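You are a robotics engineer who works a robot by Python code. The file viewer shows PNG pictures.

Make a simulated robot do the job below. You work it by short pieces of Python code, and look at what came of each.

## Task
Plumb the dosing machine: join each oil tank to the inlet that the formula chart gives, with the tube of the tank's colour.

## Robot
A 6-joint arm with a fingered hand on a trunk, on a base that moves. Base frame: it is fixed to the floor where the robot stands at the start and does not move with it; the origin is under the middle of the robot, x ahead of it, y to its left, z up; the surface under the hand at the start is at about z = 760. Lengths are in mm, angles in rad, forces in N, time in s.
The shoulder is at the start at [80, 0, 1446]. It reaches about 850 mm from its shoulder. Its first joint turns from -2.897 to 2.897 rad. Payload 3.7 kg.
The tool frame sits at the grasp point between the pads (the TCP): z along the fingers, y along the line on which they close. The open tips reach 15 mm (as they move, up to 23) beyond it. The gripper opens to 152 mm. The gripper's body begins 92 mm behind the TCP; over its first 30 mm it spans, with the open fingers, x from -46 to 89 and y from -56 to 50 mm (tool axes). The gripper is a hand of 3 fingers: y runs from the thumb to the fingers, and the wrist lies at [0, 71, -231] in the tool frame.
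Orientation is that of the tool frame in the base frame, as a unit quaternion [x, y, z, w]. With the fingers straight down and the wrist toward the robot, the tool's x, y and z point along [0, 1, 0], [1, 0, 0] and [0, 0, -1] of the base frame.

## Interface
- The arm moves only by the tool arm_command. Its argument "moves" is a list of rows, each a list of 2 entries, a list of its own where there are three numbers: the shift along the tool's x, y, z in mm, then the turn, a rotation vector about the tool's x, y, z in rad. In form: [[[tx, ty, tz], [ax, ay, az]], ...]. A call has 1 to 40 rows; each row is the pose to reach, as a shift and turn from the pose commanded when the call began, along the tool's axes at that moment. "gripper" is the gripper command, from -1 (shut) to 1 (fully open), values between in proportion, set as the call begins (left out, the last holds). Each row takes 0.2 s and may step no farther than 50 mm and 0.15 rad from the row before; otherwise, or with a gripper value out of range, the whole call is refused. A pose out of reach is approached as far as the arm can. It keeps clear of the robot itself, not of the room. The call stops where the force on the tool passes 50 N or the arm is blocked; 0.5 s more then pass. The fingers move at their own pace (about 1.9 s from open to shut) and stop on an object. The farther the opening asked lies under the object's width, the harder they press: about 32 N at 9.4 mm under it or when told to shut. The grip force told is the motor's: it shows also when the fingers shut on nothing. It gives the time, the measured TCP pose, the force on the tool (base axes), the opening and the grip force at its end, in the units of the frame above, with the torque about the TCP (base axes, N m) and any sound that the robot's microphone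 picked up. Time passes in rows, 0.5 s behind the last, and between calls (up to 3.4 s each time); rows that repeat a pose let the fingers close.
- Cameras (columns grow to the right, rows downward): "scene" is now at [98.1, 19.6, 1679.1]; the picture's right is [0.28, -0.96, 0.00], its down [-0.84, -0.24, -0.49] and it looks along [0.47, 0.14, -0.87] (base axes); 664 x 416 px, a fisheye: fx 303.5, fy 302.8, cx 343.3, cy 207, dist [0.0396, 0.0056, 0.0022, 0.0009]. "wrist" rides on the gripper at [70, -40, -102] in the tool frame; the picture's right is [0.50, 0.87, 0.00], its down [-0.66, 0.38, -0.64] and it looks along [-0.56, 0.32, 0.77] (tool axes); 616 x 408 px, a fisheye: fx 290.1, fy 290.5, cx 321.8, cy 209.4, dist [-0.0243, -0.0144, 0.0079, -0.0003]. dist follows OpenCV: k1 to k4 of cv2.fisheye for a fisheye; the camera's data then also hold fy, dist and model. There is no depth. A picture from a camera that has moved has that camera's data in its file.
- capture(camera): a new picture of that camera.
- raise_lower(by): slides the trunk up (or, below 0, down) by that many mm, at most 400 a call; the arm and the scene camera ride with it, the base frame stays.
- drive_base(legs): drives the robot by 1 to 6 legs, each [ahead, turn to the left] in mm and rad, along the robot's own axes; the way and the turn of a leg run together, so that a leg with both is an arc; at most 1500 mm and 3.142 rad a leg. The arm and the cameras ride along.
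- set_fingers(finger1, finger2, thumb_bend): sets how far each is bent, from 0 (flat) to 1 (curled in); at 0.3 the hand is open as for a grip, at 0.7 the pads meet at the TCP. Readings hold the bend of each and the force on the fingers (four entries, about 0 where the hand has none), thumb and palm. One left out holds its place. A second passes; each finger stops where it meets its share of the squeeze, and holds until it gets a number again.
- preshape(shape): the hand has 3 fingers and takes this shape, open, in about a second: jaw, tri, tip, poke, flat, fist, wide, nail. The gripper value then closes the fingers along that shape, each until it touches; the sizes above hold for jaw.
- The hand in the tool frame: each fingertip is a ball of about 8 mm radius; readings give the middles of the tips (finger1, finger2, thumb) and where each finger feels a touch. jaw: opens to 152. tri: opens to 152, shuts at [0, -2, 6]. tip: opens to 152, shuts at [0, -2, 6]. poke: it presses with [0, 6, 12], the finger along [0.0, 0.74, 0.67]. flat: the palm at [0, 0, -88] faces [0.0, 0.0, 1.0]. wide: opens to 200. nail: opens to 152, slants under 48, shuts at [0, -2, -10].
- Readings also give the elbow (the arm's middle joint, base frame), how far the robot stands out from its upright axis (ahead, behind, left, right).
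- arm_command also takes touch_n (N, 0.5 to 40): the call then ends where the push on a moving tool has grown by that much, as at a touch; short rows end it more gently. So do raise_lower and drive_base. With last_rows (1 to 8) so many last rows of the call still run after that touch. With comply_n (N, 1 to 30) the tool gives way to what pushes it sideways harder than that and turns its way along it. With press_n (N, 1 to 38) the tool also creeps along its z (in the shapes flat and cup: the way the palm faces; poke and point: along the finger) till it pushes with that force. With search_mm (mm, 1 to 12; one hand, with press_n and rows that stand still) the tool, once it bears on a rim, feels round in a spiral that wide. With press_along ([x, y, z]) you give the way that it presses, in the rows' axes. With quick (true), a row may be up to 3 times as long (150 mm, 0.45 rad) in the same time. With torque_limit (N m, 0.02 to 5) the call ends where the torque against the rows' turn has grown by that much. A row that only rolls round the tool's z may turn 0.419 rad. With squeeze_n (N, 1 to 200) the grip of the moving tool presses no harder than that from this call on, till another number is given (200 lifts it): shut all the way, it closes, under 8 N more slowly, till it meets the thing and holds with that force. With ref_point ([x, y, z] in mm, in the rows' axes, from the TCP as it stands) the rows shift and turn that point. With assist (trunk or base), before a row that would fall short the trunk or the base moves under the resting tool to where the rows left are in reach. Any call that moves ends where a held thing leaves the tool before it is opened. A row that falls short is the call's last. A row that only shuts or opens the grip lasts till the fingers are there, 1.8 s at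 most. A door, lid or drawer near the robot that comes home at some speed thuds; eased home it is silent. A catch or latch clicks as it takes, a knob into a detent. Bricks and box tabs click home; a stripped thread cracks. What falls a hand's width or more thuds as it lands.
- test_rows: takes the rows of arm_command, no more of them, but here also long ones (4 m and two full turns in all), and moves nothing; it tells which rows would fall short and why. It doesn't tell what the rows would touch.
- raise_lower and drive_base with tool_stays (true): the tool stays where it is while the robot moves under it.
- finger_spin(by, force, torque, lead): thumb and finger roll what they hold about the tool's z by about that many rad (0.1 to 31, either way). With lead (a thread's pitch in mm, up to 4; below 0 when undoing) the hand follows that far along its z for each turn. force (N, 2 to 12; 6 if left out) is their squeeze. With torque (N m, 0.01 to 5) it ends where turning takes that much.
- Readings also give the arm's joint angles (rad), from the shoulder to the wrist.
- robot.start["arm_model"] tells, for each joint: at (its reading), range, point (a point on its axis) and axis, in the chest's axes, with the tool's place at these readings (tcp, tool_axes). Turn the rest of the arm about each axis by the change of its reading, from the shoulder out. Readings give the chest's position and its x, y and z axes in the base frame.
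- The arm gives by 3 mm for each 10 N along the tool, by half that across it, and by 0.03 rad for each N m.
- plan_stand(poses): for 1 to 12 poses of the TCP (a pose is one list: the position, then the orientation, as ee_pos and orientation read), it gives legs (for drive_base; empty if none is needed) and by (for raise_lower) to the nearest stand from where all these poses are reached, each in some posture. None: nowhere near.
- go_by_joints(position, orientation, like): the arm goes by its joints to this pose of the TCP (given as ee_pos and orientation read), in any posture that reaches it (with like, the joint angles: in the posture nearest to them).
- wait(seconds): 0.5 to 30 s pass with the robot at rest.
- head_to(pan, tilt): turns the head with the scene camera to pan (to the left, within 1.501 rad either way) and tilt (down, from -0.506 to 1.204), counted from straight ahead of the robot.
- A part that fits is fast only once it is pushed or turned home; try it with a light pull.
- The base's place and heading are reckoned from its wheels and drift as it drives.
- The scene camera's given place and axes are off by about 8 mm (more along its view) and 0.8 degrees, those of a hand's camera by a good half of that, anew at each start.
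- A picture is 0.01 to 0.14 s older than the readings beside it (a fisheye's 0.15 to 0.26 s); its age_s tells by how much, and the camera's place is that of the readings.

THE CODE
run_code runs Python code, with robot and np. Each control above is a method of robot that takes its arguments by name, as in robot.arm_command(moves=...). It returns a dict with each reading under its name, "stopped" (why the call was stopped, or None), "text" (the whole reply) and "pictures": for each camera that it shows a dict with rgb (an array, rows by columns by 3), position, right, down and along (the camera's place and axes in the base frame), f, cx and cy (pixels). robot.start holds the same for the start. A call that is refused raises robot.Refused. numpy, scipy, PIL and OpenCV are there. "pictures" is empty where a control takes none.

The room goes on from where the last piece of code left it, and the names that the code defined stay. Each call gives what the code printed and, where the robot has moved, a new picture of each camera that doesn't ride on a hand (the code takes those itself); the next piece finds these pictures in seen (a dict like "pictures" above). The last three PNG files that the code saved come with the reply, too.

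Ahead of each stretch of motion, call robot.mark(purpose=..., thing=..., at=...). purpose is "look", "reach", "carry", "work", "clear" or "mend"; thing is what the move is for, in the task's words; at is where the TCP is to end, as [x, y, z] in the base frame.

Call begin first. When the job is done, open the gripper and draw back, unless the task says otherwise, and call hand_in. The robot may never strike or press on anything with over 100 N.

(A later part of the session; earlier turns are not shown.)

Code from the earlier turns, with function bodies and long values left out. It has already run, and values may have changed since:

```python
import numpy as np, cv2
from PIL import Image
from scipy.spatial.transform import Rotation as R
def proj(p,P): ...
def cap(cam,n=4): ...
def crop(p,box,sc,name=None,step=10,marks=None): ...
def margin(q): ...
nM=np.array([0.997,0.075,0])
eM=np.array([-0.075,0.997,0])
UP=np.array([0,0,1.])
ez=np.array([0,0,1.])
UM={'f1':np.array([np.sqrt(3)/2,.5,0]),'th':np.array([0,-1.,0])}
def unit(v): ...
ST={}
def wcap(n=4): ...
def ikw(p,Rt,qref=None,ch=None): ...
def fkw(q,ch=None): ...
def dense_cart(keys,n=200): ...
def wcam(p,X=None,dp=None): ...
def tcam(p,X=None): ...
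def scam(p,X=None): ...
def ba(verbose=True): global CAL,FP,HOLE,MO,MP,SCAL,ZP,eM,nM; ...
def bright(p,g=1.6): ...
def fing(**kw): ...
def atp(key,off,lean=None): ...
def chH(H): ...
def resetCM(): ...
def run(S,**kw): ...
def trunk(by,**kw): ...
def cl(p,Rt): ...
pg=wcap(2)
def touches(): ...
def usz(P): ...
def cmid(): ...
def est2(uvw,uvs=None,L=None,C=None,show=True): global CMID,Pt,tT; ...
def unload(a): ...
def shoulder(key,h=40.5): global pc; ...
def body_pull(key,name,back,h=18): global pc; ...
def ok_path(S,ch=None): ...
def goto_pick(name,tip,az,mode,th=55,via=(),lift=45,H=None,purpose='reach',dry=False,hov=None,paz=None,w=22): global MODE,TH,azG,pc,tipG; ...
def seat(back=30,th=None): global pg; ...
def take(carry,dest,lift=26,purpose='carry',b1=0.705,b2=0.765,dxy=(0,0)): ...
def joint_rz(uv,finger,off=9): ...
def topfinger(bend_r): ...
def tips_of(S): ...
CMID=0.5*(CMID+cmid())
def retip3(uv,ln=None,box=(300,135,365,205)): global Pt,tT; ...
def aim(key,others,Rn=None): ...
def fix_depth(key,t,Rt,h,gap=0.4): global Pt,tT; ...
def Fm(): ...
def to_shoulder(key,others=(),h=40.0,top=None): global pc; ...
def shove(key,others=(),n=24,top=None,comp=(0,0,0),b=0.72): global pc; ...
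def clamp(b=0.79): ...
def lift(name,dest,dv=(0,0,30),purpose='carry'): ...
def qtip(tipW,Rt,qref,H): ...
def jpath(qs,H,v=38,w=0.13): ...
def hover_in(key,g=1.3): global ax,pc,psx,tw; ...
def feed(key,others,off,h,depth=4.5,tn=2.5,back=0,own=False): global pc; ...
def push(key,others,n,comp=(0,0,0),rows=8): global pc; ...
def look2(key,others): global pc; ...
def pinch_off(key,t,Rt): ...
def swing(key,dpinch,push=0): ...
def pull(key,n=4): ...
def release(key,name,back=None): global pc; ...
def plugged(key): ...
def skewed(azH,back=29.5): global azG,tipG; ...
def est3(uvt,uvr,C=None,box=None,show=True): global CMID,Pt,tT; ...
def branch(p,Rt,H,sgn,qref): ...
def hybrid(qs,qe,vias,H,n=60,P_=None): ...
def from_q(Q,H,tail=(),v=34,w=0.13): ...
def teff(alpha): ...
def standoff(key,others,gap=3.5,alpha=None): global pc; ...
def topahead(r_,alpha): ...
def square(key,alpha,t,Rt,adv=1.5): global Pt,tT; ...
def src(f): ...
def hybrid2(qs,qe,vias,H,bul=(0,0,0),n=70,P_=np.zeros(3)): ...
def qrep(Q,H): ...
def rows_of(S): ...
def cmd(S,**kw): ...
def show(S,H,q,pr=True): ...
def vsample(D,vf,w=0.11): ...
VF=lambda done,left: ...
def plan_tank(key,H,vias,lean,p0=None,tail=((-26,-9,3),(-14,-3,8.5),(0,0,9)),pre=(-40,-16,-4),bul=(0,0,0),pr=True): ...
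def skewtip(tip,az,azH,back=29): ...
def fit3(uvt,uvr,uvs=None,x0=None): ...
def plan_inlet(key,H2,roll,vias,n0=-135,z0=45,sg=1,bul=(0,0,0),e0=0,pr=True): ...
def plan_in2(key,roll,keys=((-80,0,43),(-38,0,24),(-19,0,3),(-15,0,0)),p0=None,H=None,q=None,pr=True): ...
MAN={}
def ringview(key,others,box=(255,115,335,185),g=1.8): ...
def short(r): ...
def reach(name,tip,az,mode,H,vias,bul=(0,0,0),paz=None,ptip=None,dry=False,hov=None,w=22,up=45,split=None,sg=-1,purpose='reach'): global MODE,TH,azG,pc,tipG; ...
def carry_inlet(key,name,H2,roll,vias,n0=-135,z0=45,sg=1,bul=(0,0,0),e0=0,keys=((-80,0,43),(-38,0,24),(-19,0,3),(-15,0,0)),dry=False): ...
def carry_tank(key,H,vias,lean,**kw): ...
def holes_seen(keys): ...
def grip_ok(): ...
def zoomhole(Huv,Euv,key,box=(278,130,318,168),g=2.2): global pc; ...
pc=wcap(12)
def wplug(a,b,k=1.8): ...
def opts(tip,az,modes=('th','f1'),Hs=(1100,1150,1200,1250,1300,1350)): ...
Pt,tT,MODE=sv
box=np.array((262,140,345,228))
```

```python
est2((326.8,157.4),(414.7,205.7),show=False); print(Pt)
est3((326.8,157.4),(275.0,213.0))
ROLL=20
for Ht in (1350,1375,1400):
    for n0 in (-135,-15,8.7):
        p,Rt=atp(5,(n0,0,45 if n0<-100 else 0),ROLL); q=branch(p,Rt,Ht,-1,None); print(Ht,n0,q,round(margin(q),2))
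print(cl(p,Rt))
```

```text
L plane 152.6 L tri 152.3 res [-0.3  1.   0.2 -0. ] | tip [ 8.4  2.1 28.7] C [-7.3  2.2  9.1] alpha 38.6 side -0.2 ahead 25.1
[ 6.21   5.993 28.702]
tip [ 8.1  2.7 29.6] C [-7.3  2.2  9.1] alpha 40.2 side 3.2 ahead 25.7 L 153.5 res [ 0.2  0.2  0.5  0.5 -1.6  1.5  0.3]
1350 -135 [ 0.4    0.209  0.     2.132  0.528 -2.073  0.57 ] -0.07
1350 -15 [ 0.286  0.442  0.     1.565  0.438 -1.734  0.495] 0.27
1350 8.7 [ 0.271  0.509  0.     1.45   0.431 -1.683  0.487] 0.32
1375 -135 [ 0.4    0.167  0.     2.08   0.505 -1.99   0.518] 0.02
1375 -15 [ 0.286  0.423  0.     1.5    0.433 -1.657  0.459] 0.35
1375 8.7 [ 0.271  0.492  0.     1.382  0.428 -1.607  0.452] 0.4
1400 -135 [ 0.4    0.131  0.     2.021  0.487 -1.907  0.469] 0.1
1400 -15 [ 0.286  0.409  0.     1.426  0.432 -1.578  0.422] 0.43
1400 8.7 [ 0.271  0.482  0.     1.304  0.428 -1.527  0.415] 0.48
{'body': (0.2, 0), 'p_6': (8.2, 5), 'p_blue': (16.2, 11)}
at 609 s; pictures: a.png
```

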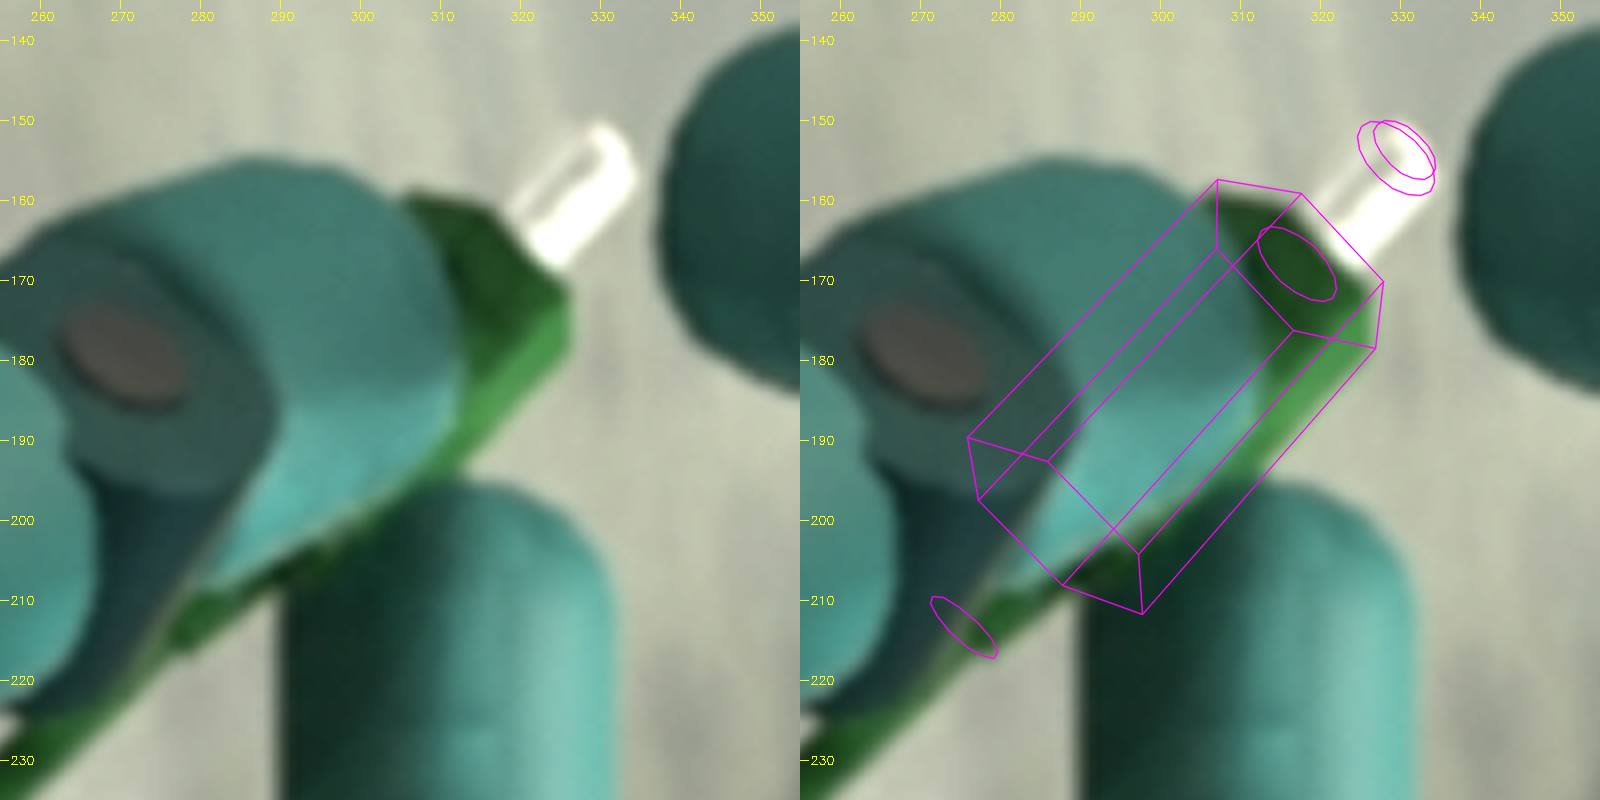

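```python
dd=unit(Pt-tcam(pc)['position']); Pt=Pt-dd*0.7; CMID=CMID-dd*0.7
def plan_in3(key,H,roll,vias,pre=(-85,0,48),tail=((-38,0,24),(-19,0,3),(-15,0,0)),sg=-1,bul=(0,0,0),pr=True):
    qs=ST['q'].copy(); pC,RC=atp(key,pre,roll); qC=branch(pC,RC,H,sg,None)
    Q=hybrid2(qs,qC,vias,H,bul,n=80,P_=Pt); print(qrep(Q,H))
    D=[fkw(q,chH(H)) for q in Q]; D+=dense_cart([D[-1]]+[atp(key,o,roll) for o in tail],60)[1:]
    S=vsample(D,VF,w=0.125); ok=show(S,H,qs,pr); print(cl(*S[-1])); return S if ok else None
def carry_in3(key,name,H,roll,vias,**kw):
    S=plan_in3(key,H,roll,vias,pr=False,**kw)
    if not S: return
    robot.mark(purpose='carry',thing='%s to inlet %d'%(name,key),at=S[-1][0].round().tolist())
    if abs(H-ST['ch'][2])>5: trunk(H-ST['ch'][2])
    S=plan_in3(key,ST['ch'][2],roll,vias,pr=False,**kw); resetCM()
    r=run(S); touches(); print(ST['q'])
    if np.linalg.norm(ST['p']-S[-1][0])>10: print('fell short',r['text'][:300])
    hover_in(key,1.1)
S=plan_in3(5,1390,ROLL,[(620,75,1010)])
```

```text
(np.float64(2.11), np.float64(0.13), np.float64(88.0))
rows 26 margin 0.13 clear 15.9 dq 0.15 q end [ 0.287  0.415  0.     1.453  0.432 -1.608  0.435]
[ 555.  115. 1042.] -109 -6 | [ 558.  113. 1041.] -107 -6 | [ 561.  110. 1039.] -103 -7 | [ 565.  107. 1037.] -99 -7 | [ 570.  103. 1034.] -94 -6 | [ 576.   99. 1031.] -87 -6 | [ 582.   94. 1028.] -81 -5 | [ 589.   90. 1024.] -74 -3 | [ 596.   86. 1021.] -67 -2 | [ 603.   82. 1018.] -60 -1 | [ 611.   78. 1014.] -53 0 | [ 619.   75. 1011.] -46 1 | [ 627.   73. 1007.] -39 1 | [ 636.   70. 1003.] -32 2 | [646.  67. 999.] -25 2 | [656.  65. 996.] -18 2 | [666.  62. 992.] -11 2 | [677.  61. 988.] -4 2 | [688.  60. 984.] 3 0 | [709.  61. 976.] 5 0 | [727.  62. 967.] 5 0 | [740.  63. 958.] 5 0 | [748.  64. 949.] 5 0 | [753.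  64. 942.] 5 0 | [758.  65. 938.] 5 0 | [761.  65. 935.] 5 0 | 
{'p_blue': (15.9, 10), 'p_orange': (20.6, 10), 'p_6': (22.6, 5)}
at 609 s; pictures: none, as the robot has not moved
```

```python
carry_in3(5,'green tube',1390,ROLL,[(620,75,1010)])
```

```text
(np.float64(2.11), np.float64(0.13), np.float64(88.0))
rows 26 margin 0.13 clear 15.9 dq 0.15 q end [ 0.287  0.415  0.     1.453  0.432 -1.608  0.435]
{'p_blue': (15.9, 10), 'p_orange': (20.6, 10), 'p_6': (22.6, 5)}
p[566.5, 142.0, 1053.0] F[-0.5, -0.8, -0.4] ff[0.0, 18.6, 17.7]
(np.float64(2.11), np.float64(0.12), np.float64(88.0))
rows 26 margin 0.12 clear 15.9 dq 0.15 q end [ 0.287  0.416  0.     1.457  0.432 -1.612  0.437]
{'p_blue': (15.9, 10), 'p_orange': (20.6, 10), 'p_6': (22.6, 5)}
p[732.6, 67.5, 947.1] F[-0.2, 1.0, -0.6] ff[0.0, 18.2, 18.0]
1 touch u,s,z [-3.  -4.4  5.5] | 7.6 world [ 1.8  2.7 -6.9]
2 touch u,s,z [-3.3  3.3  5.1] | 6.9 world [ 2.3 -4.6 -4.6]
[ 0.284  0.415  0.     1.464  0.431 -1.621  0.442]
tip-hole n,e,z [-16.2   0.8   0.5] axis n,e,z [ 1.  0. -0.]
at 618 s; pictures: scene, a.png, b.png
```

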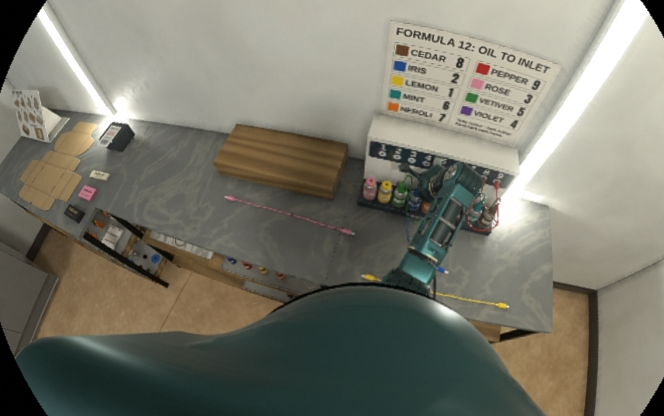

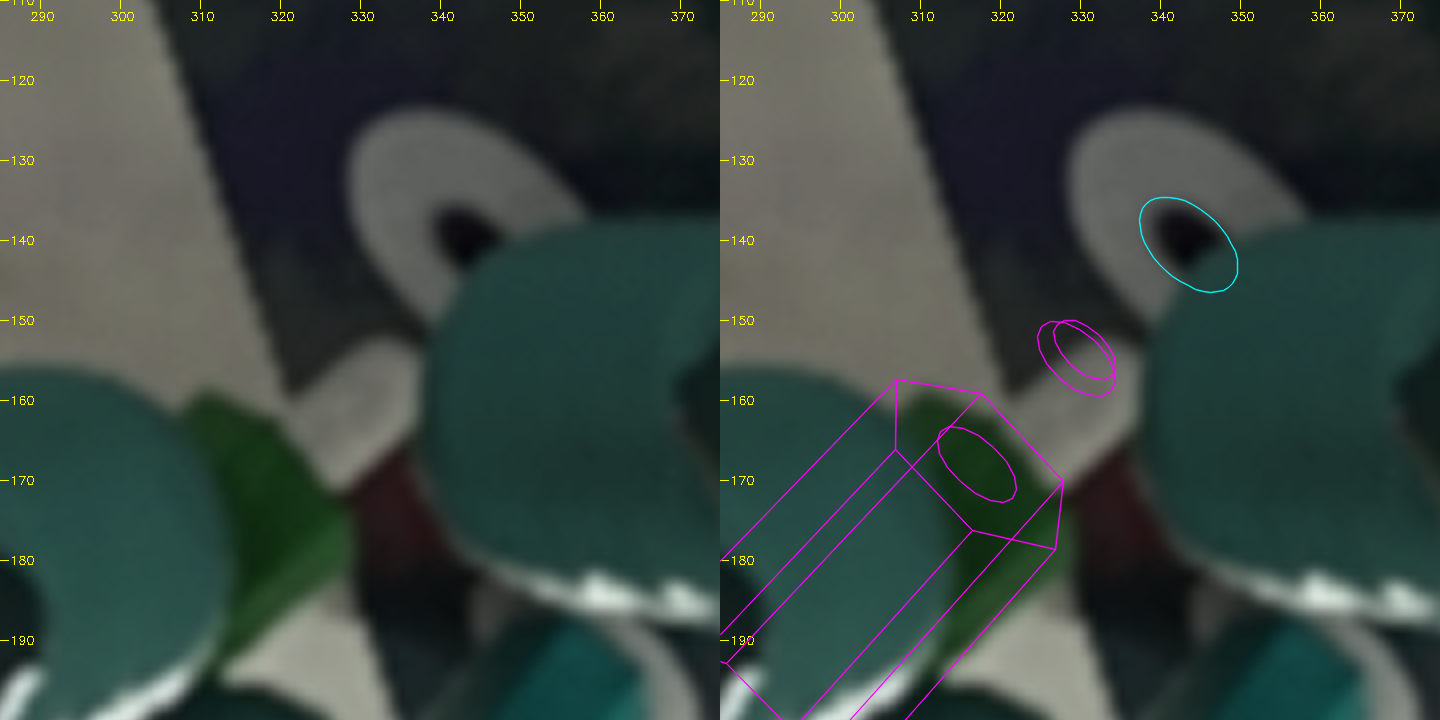

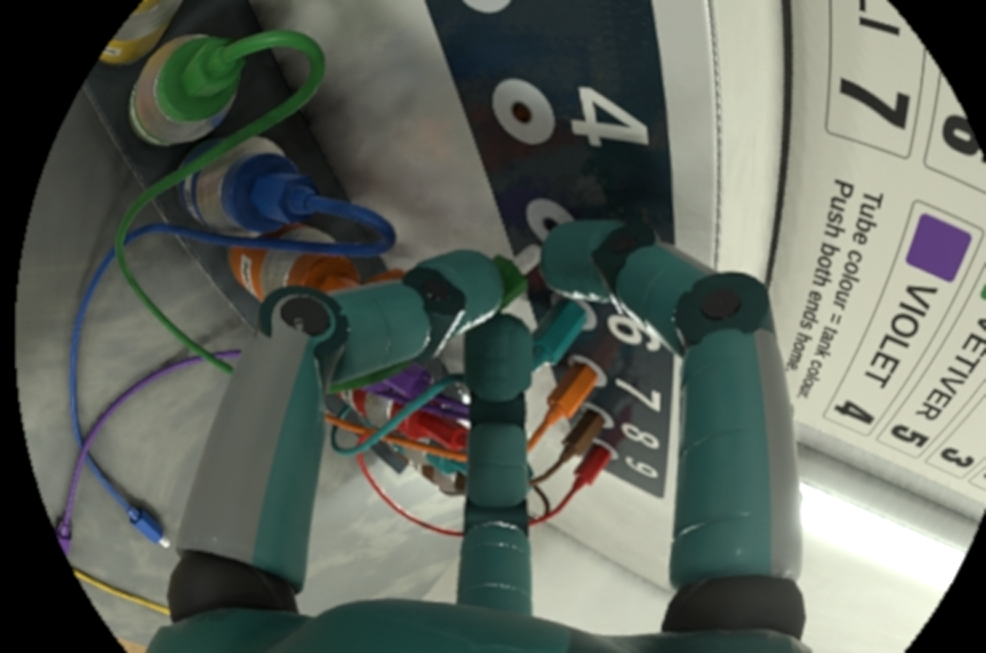

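```python
pc=wcap(10); box=np.array((262,135,352,228)); crop(bright(pc,2.0),box,11,'a.png',5); print(ST['tips'].tolist())
psx=cap('scene',6); u,v=proj(scam(psx),ST['p']+ST['R']@Pt).round(); crop(psx,(u-20,v-20,u+20,v+20),16,'b.png',5,marks=[proj(scam(psx),ST['p']+ST['R']@Pt)])
```

```text
[[19.5, 12.3, 6.3], [-11.9, 7.1, 5.2], [0.4, -6.7, 4.8]]
at 618 s; pictures: a.png, b.png
```

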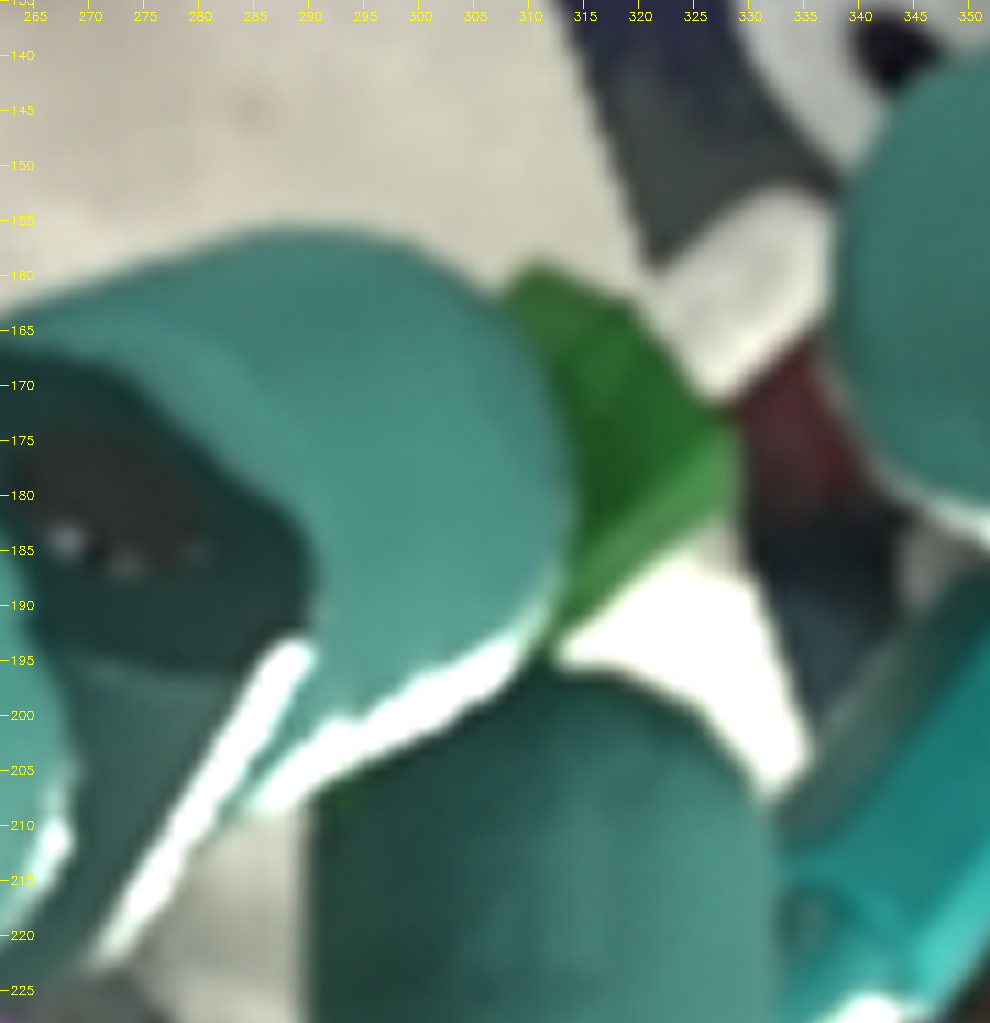

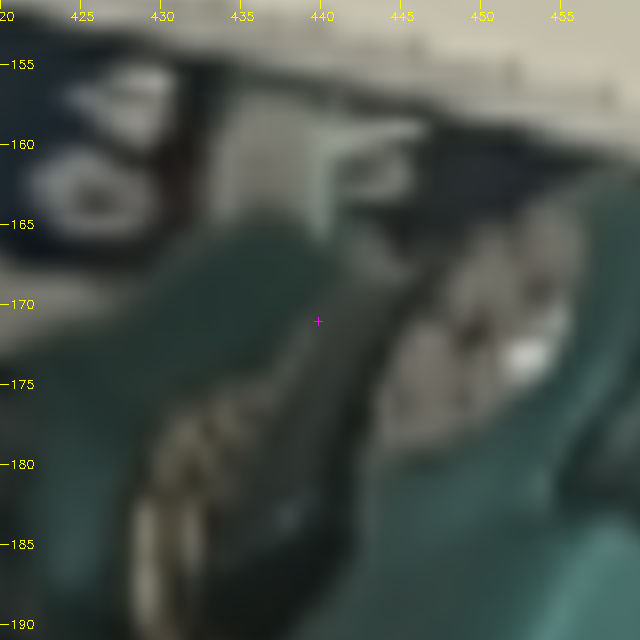

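```python
print(usz(CMID),usz(cmid()),np.linalg.norm(Pt-CMID)); ln=np.linalg.norm(Pt-CMID)
CM0=CMID.copy(); CMID=0.5*(CMID+cmid())
retip3((331.5,160.2),ln=ln,box=(300,135,365,205))
O=[3,4]; t,Rt,h,off=aim(5,O); print(holes_seen(O),proj(wcam(pc),np.array([HOLE[3],HOLE[4]])))
print([ (r_,topahead(r_,44)) for r_ in (23,20,17,14)])
```

```text
[-8.3  0.9  9.5] [-8.   2.5 10.3] 25.68453382616492
L 150.9 plane 147.9 tip [10.2  3.7 26.7] alpha 47.6 side 4.6 ahead 25.0 was 25.7
pose fix [-0.3  0.3 -0.5]
end gap 13.6 off e,z [-0.7 -3.7] misalign 7.3
{4: (np.float64(325.3883495145631), np.float64(69.89967637540452))} [[298.172 -15.564]
 [324.11   69.352]]
[(23, [-1.6, -1.4, 1.1]), (20, [-3.6, -3.5, -1.0]), (17, [-5.7, -5.6, -3.1]), (14, [-7.8, -7.7, -5.2])]
at 618 s; pictures: a.png
```

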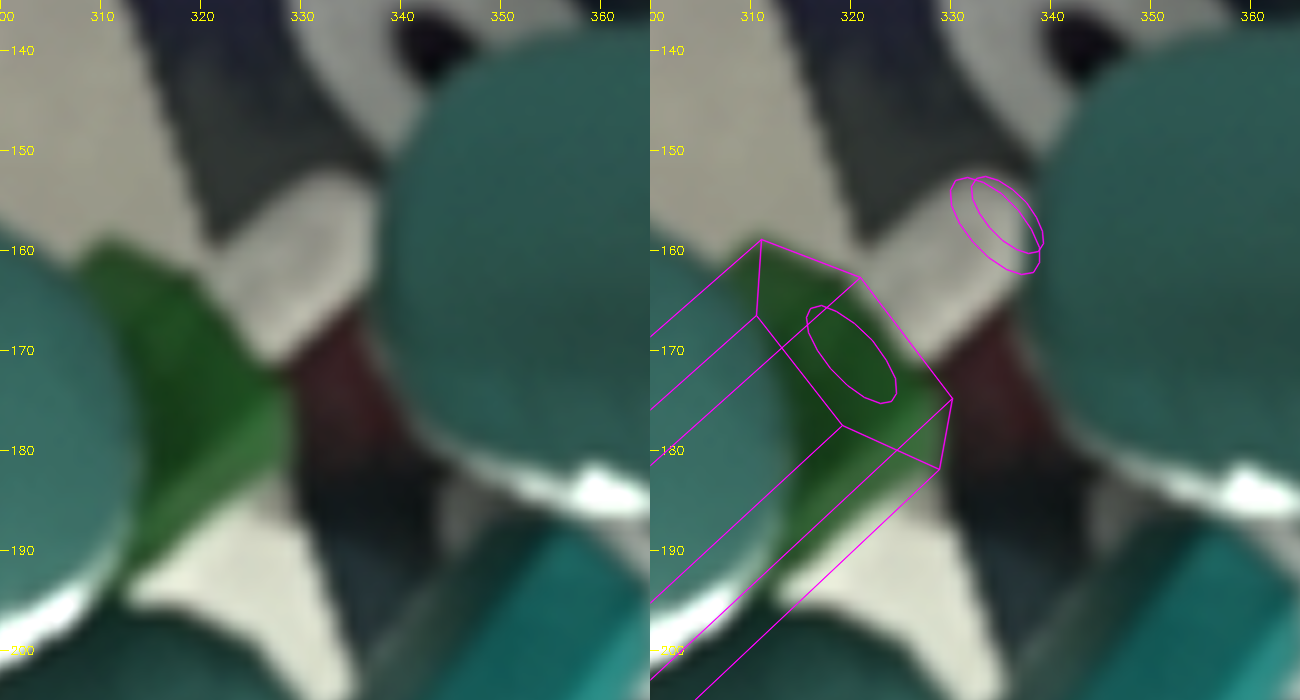

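```python
print([ (r_,topahead(r_,40)) for r_ in (23,20)])
robot.mark(purpose='work',thing='green tube plug into inlet 5',at=atp(5,(8.7,0,0),ROLL)[0].round().tolist())
O=[4]; t,Rt,h,off=standoff(5,O,gap=4.5,alpha=40)
ringview(5,O,box=(305,120,375,190),g=1.8)
```

```text
[(23, [-3.2, -2.6, -2.0]), (20, [-5.1, -4.6, -4.0])]
pose fix [-0.3  0.3 -0.5]
end gap 13.6 off e,z [-0.7 -3.7] misalign 7.3
{'p_blue': (13.4, 11), 'p_6': (13.5, 5), 'body': (15.6, 0)}
p[741.2, 66.1, 943.5] F[0.5, -0.4, -0.7] ff[0.0, 18.2, 17.9]
pose fix [-0.7 -0.2 -0.7]
end gap 5.4 off e,z [ 1.1 -0.2] misalign 7.5
pose fix [-0.7 -0.2 -0.7]
[340.9 148.8]
at 619 s; pictures: scene, a.png
```

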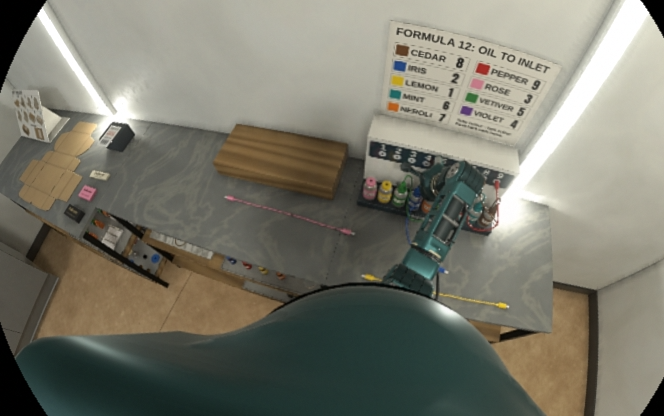

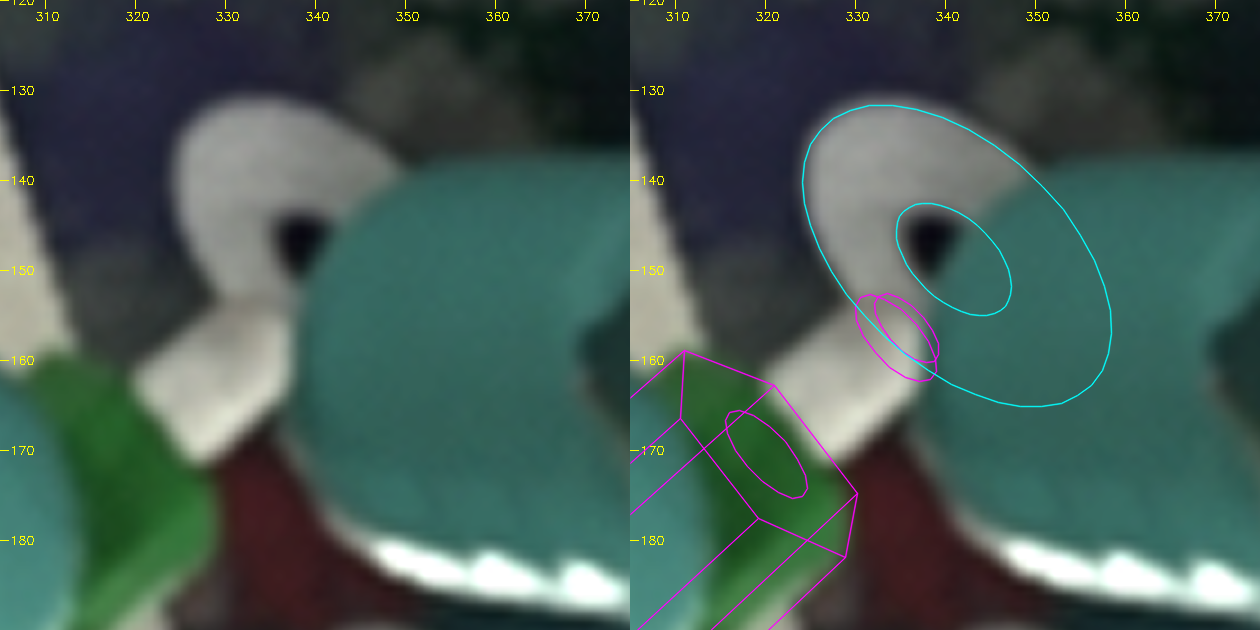

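```python
MAN[5]=(340.6,148.3); t,Rt,h,off=aim(5,[4,5])
dd=unit(Pt-tcam(pc)['position']); print('LOS n,e,z',np.round([(Rt@dd)@nM,(Rt@dd)@eM,(Rt@dd)[2]],2))
t,Rt,h,off=feed(5,O,off,h,depth=3.8); print(Fm())
ringview(5,O,box=(300,125,370,195),g=1.8)
```

```text
pose fix [-1.  -0.1 -0.4]
end gap 5.7 off e,z [ 1.  -0.5] misalign 7.5
LOS n,e,z [ 0.55 -0.62 -0.57]
p[747.1, 69.0, 942.5] F[0.4, 0.6, -0.4] ff[0.0, 18.7, 17.8] STOP in row 8: the force on the tool changed by as much as was aske
1 touch u,s,z [-2.3 -4.   5.5] | 7.2 world [ 2.2  2.6 -6.3]
2 touch u,s,z [-3.3  3.4  4.2] | 6.4 world [ 1.7 -4.6 -4. ]
pose fix [-0.1  0.4 -0.3]
end gap -1.9 off e,z [-0.8  0.3] misalign 7.5
[ 0.4  0.6 -0.4]
pose fix [-0.1  0.4 -0.3]
[334.3 159.9]
at 622 s; pictures: scene, a.png
```

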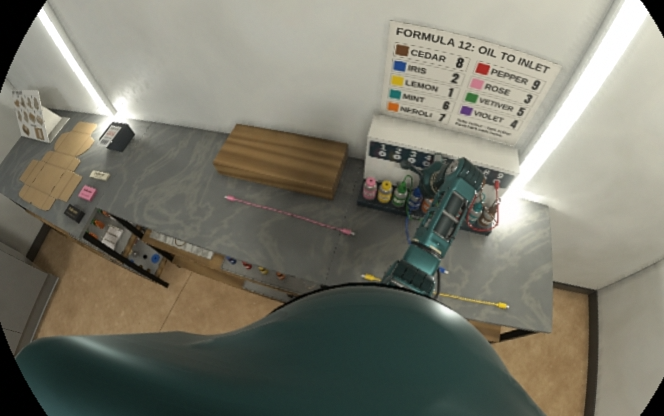

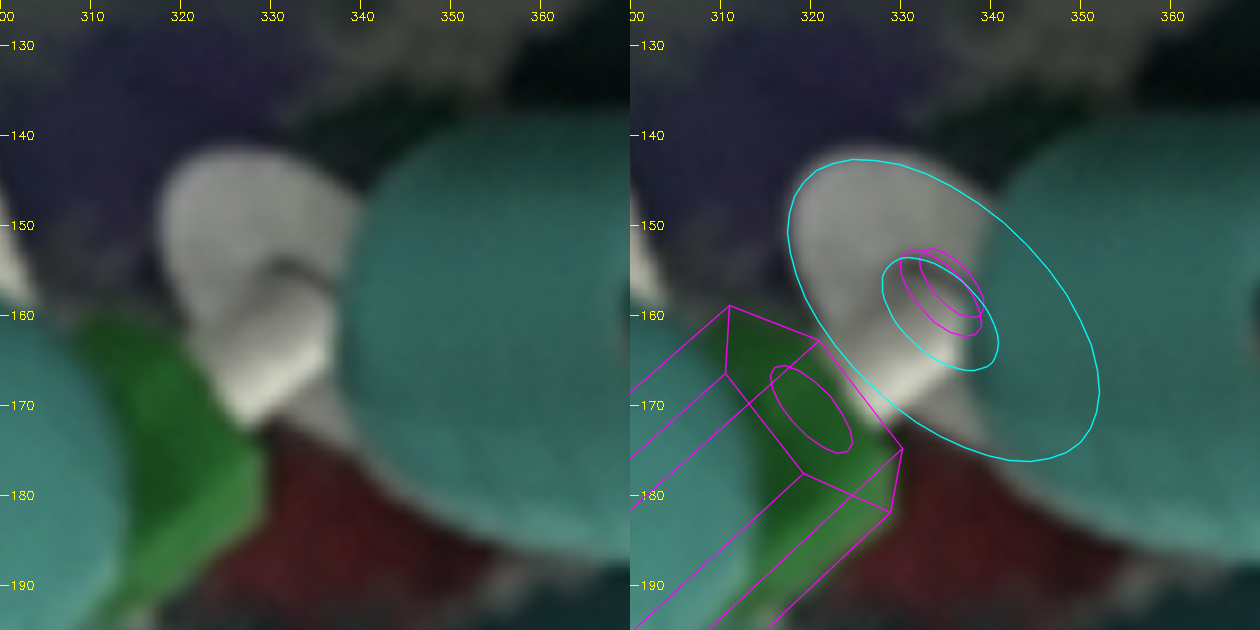

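```python
def topah(r_,alpha):
    u=UM[MODE]; te=teff(alpha); E=CMID+te*(np.linalg.norm(Pt-CMID)+3.3); return [round(float(x),1) for x in((u*r_+ez*6-E)@te+8,(u*(r_+1.4)+ez*16-E)@te,(u*(r_+22.6)-ez-E)@te)]
MAN[5]=(334.2,159.3); t,Rt,h,off=aim(5,[4,5])
for al in (39,35,32,28):
    te=teff(al); Rn=R.from_rotvec(np.cross(Rt@te,nM)).as_matrix()@Rt; pe=HOLE[5]-nM*13.5-Rn@CMID
    print(al,topah(12,al),topah(14,al),cl(pe,Rn),ikw(pe,Rn,ST['q']))
print(pinch_off(5,t,Rt))
```

```text
pose fix [-0.4  0.5  0. ]
end gap -1.5 off e,z [-0.9 -0.1] misalign 7.5
39 [-10.8, -10.1, -10.0] [-9.5, -8.9, -8.8] {'body': (-2.2, 0), 'p_6': (7.3, 5), 'p_blue': (15.2, 11)} [ 0.278  0.494  0.     1.318  0.439 -1.553  0.387]
35 [-12.1, -11.1, -12.8] [-10.9, -9.9, -11.7] {'body': (0.9, 0), 'p_6': (6.2, 5), 'p_blue': (12.8, 11)} [ 0.293  0.455  0.     1.344  0.47  -1.499  0.326]
32 [-13.0, -11.8, -15.0] [-12.0, -10.8, -14.0] {'body': (3.3, 0), 'p_6': (5.4, 5), 'p_blue': (10.9, 11)} [ 0.306  0.428  0.     1.356  0.496 -1.456  0.276]
28 [-14.4, -12.9, -18.0] [-13.5, -12.0, -17.0] {'p_6': (4.4, 5), 'body': (6.4, 0), 'p_blue': (7.5, 12)} [ 0.322  0.397  0.     1.364  0.535 -1.397  0.204]
pinch centre n,e,z [-26.3  -0.5  -3.1]
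[-26.3    -0.533  -3.139]
at 622 s; pictures: none, as the robot has not moved
```

```python
fing(finger1=0.675); print(ST['tips'].tolist(),Fm())
square(5,38,t,Rt,adv=1.5); touches()
r=push(5,O,8,comp=(0,0,0),rows=7)
```

```text
p[747.1, 69.5, 942.4] F[-1.3, -1.9, -0.6] ff[0.0, 18.9, 17.2]
[[11.8, 7.7, 6.2], [-11.9, 7.1, 5.2], [0.4, -6.7, 4.8]] [-1.5 -1.8 -0.6]
pinch shift n,e,z [1.5 0.1 3.5] turn 2.1
{'body': (10.0, 0), 'p_6': (10.7, 5), 'p_blue': (14.0, 11)}
p[747.5, 67.7, 944.7] F[-1.4, -1.7, -2.8] ff[0.1, 19.8, 17.1]
[-1.5 -1.6 -2.8]
1 touch u,s,z [-2.9 -4.1  7.1] | 8.7 world [ 3.2  2.4 -7.7]
2 touch u,s,z [-3.8  3.7  3.7] | 6.4 world [ 1.3 -4.9 -3.9]
p[750.4, 69.5, 944.8] F[-6.3, -1.6, -0.6] ff[0.1, 17.9, 17.2]
1 touch u,s,z [-2.4 -3.2  6. ] | 7.2 world [ 2.8  1.9 -6.4]
2 touch u,s,z [-3.7  2.8  3.9] | 6.1 world [ 1.4 -4.1 -4.2]
moved n,e,z [3.  1.5 0.1] F [-6.4 -1.1 -0.6]
pose fix [0.3 0.1 0.2]
end gap -6.1 off e,z [0.1 1.5] misalign 0.4
at 626 s; pictures: scene, a.png
```

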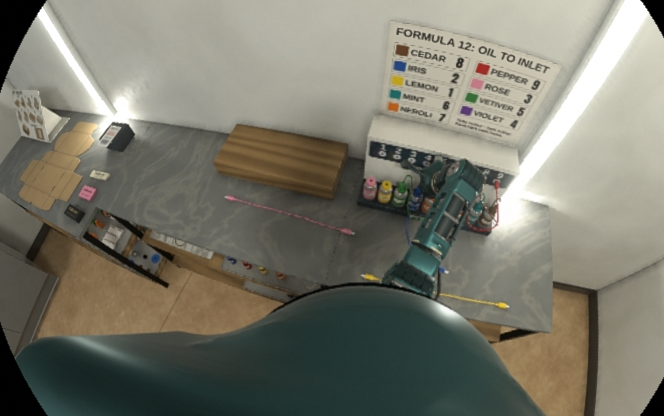

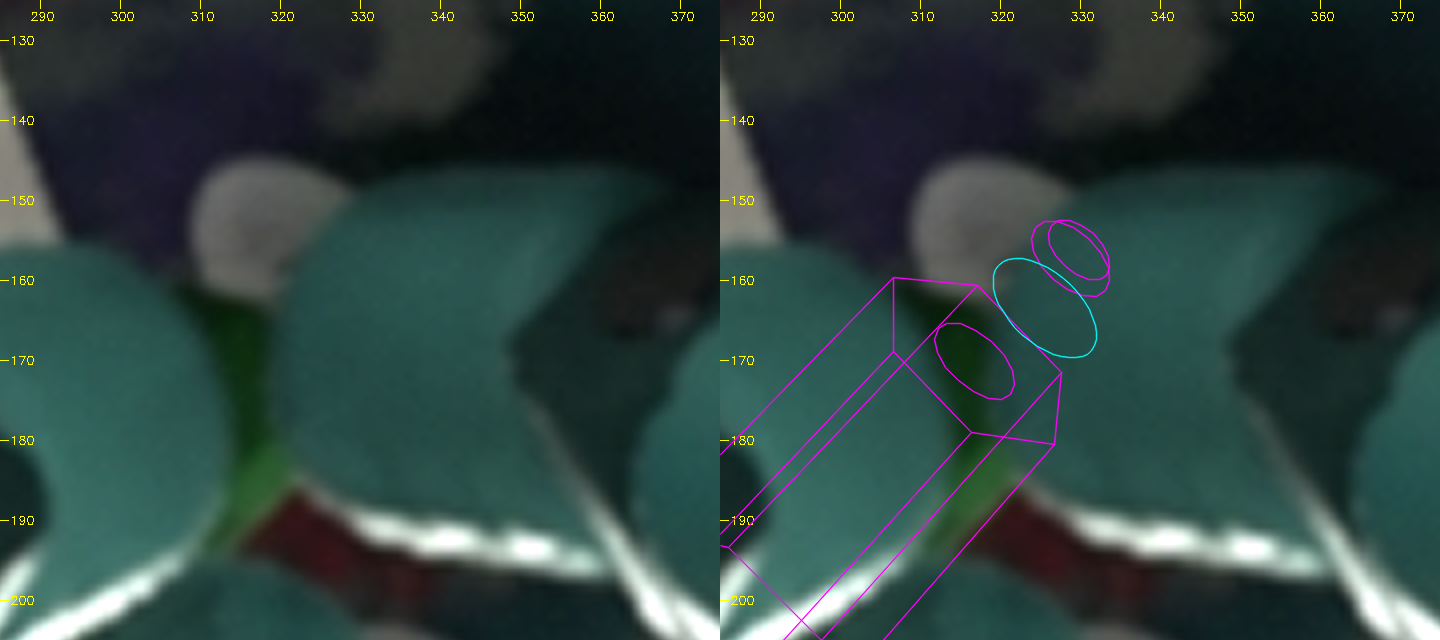

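```python
t,Rt,h,off=aim(5,O)
square(5,30,t,Rt,adv=0.8); touches()
r=push(5,O,17,comp=-eM*0.5); print(ST['tips'].tolist())
```

```text
pose fix [0.3 0.1 0.2]
end gap -6.1 off e,z [0.1 1.5] misalign 0.4
pinch shift n,e,z [0.8 0.2 1.3] turn 8.3
{'p_6': (7.8, 5), 'p_blue': (9.4, 11), 'body': (13.4, 0)}
p[749.2, 67.6, 945.0] F[-5.9, -1.4, -3.2] ff[0.1, 20.2, 19.2]
[-6.  -0.9 -3.2]
1 touch u,s,z [-1.4 -4.   6.8] | 8.0 world [ 4.6  3.1 -5.7]
2 touch u,s,z [-2.8  4.4  5.4] | 7.5 world [ 4.1 -5.1 -3.6]
p[753.6, 69.2, 947.3] F[-14.4, -0.4, 0.9] ff[0.1, 19.3, 20.2]
1 touch u,s,z [-2.4 -4.5  7.3] | 8.9 world [ 4.4  3.3 -7. ]
2 touch u,s,z [-2.8  3.8  5.1] | 6.9 world [ 3.7 -4.6 -3.6]
moved n,e,z [4.5 1.2 2.3] F [-14.4   0.8   0.9]
pose fix [ 0.2  0.6 -0. ]
end gap -9.9 off e,z [-0.5 -0.2] misalign 0.5
[[11.8, 7.7, 6.2], [-12.4, 7.2, 3.9], [-0.6, -8.2, 4.4]]
at 629 s; pictures: scene, a.png
```

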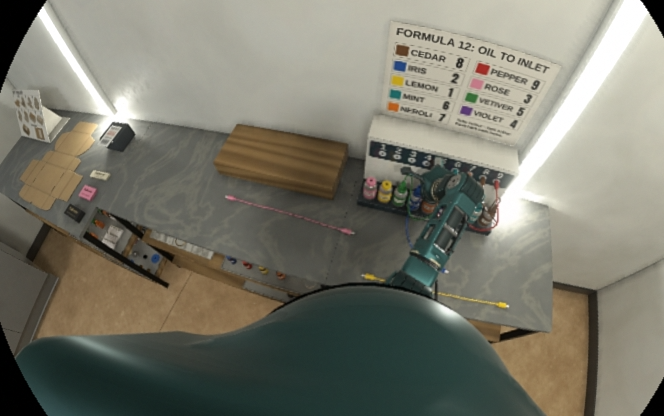

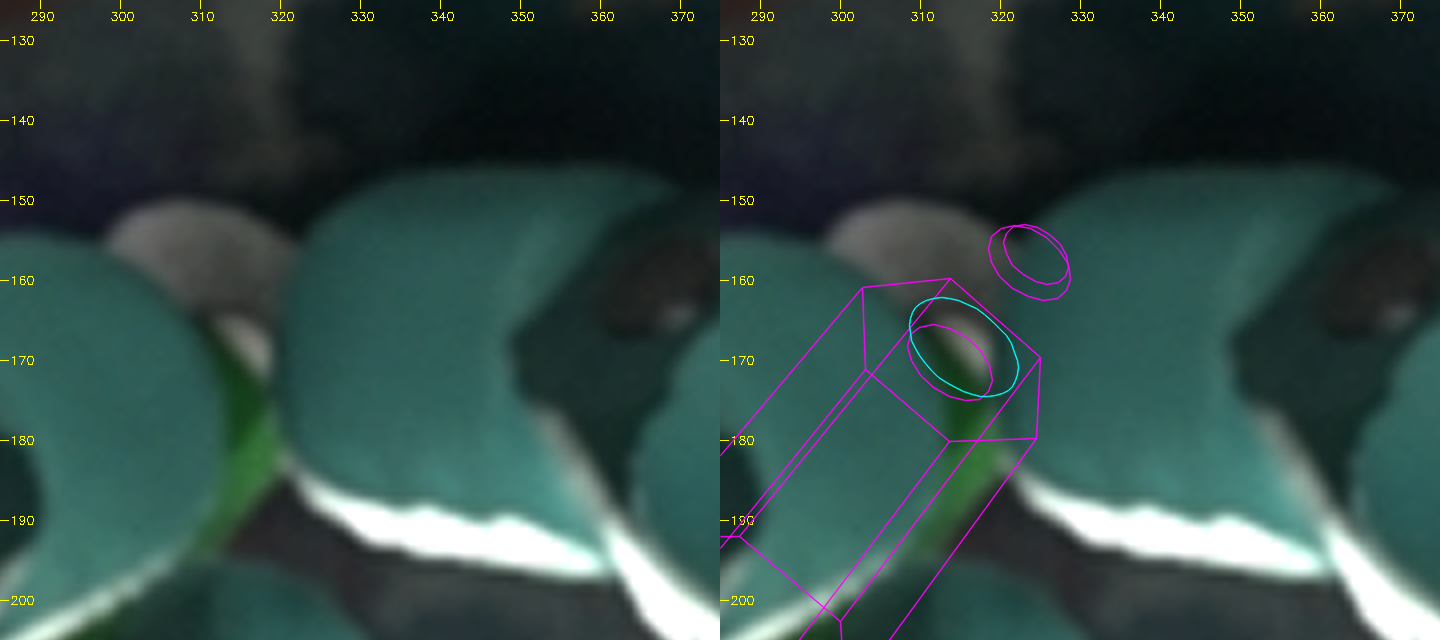

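```python
r=push(5,O,21,comp=-eM*0.3-UP*0.5,rows=7); print(ST['tips'].tolist())
```

```text
p[759.2, 70.1, 946.8] F[-21.1, -0.8, 1.8] ff[7.2, 20.0, 20.7] HEARD snap
0 touch u,s,z [5.4 3.7 6.4] | 9.1 world [ 8.7 -1.6  2.3]
1 touch u,s,z [-2.2 -4.5  7.1] | 8.7 world [ 4.4  3.4 -6.7]
2 touch u,s,z [-2.8  3.6  4.6] | 6.5 world [ 3.3 -4.4 -3.5]
moved n,e,z [ 5.7  0.4 -0.5] F [-21.1   1.    1.8]
pose fix [-0.3 -0.1 -0.3]
end gap -14.8 off e,z [-0.3 -0.5] misalign 0.5
[[10.0, 6.1, 4.7], [-12.4, 7.2, 3.9], [-0.6, -8.2, 4.4]]
at 631 s; pictures: scene, a.png
```

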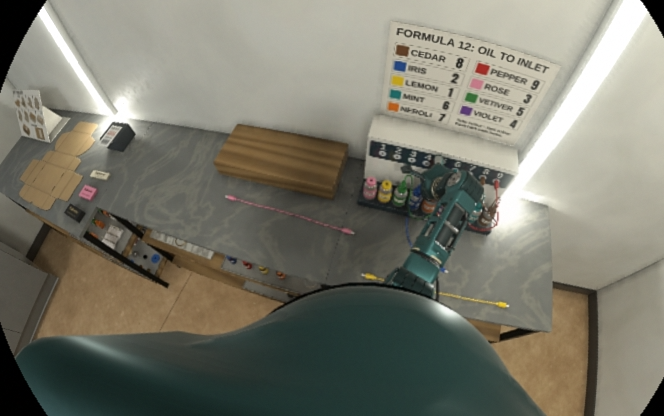

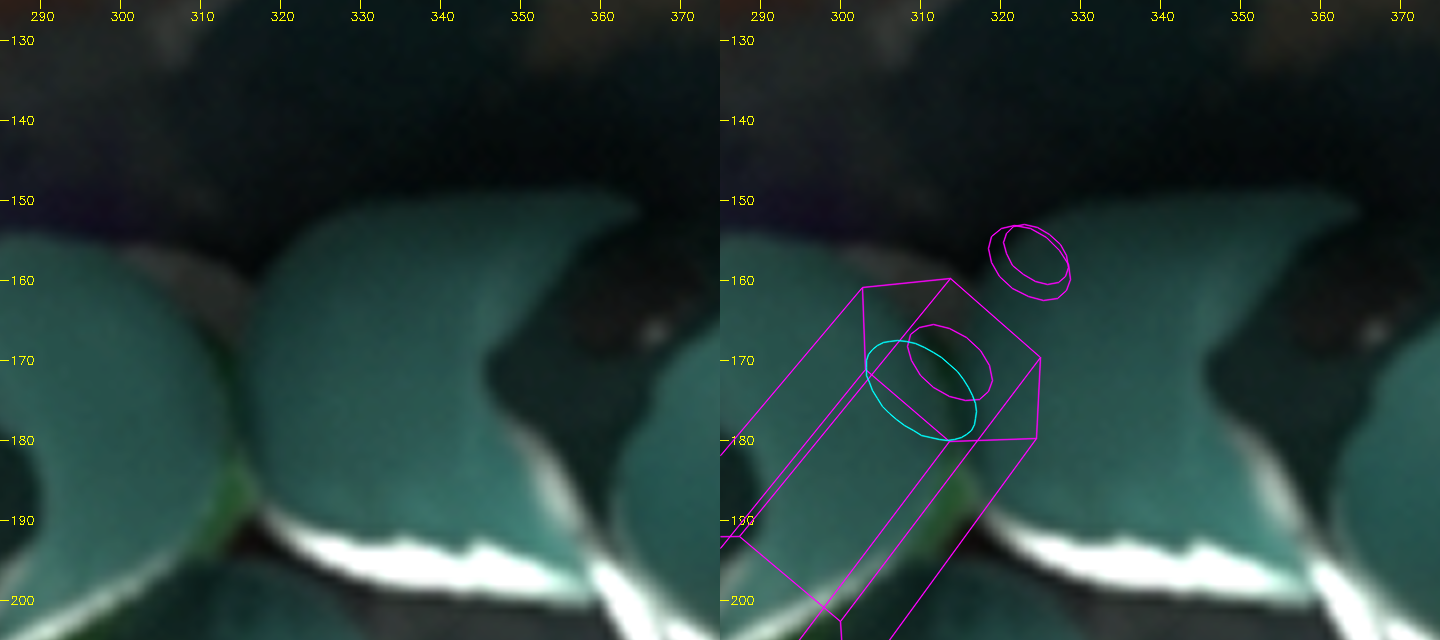

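```python
ok=pull(5)
if ok:
    release(5,'green tube')
    Image.fromarray(cv2.resize(bright(pc,1.2)['rgb'],None,fx=1.8,fy=1.8,interpolation=cv2.INTER_CUBIC)).save('b.png')
```

```text
p[756.4, 69.4, 948.0] F[4.9, 2.5, -1.8] ff[0.2, 16.5, 17.4]
pull moved 2.8 F along 5.1
p[751.0, 67.9, 947.7] F[0.4, -0.7, 1.1] ff[0.0, 0.0, 0.1]
rows 5 margin 0.35 clear 13.9 dq 0.1 q end [ 0.319  0.281  0.     1.756  0.518 -1.658  0.36 ]
p[705.1, 83.0, 993.5] F[-0.1, 0.1, -0.5] ff[0.0, 0.1, 0.0]
at 635 s; pictures: scene, a.png, b.png
```

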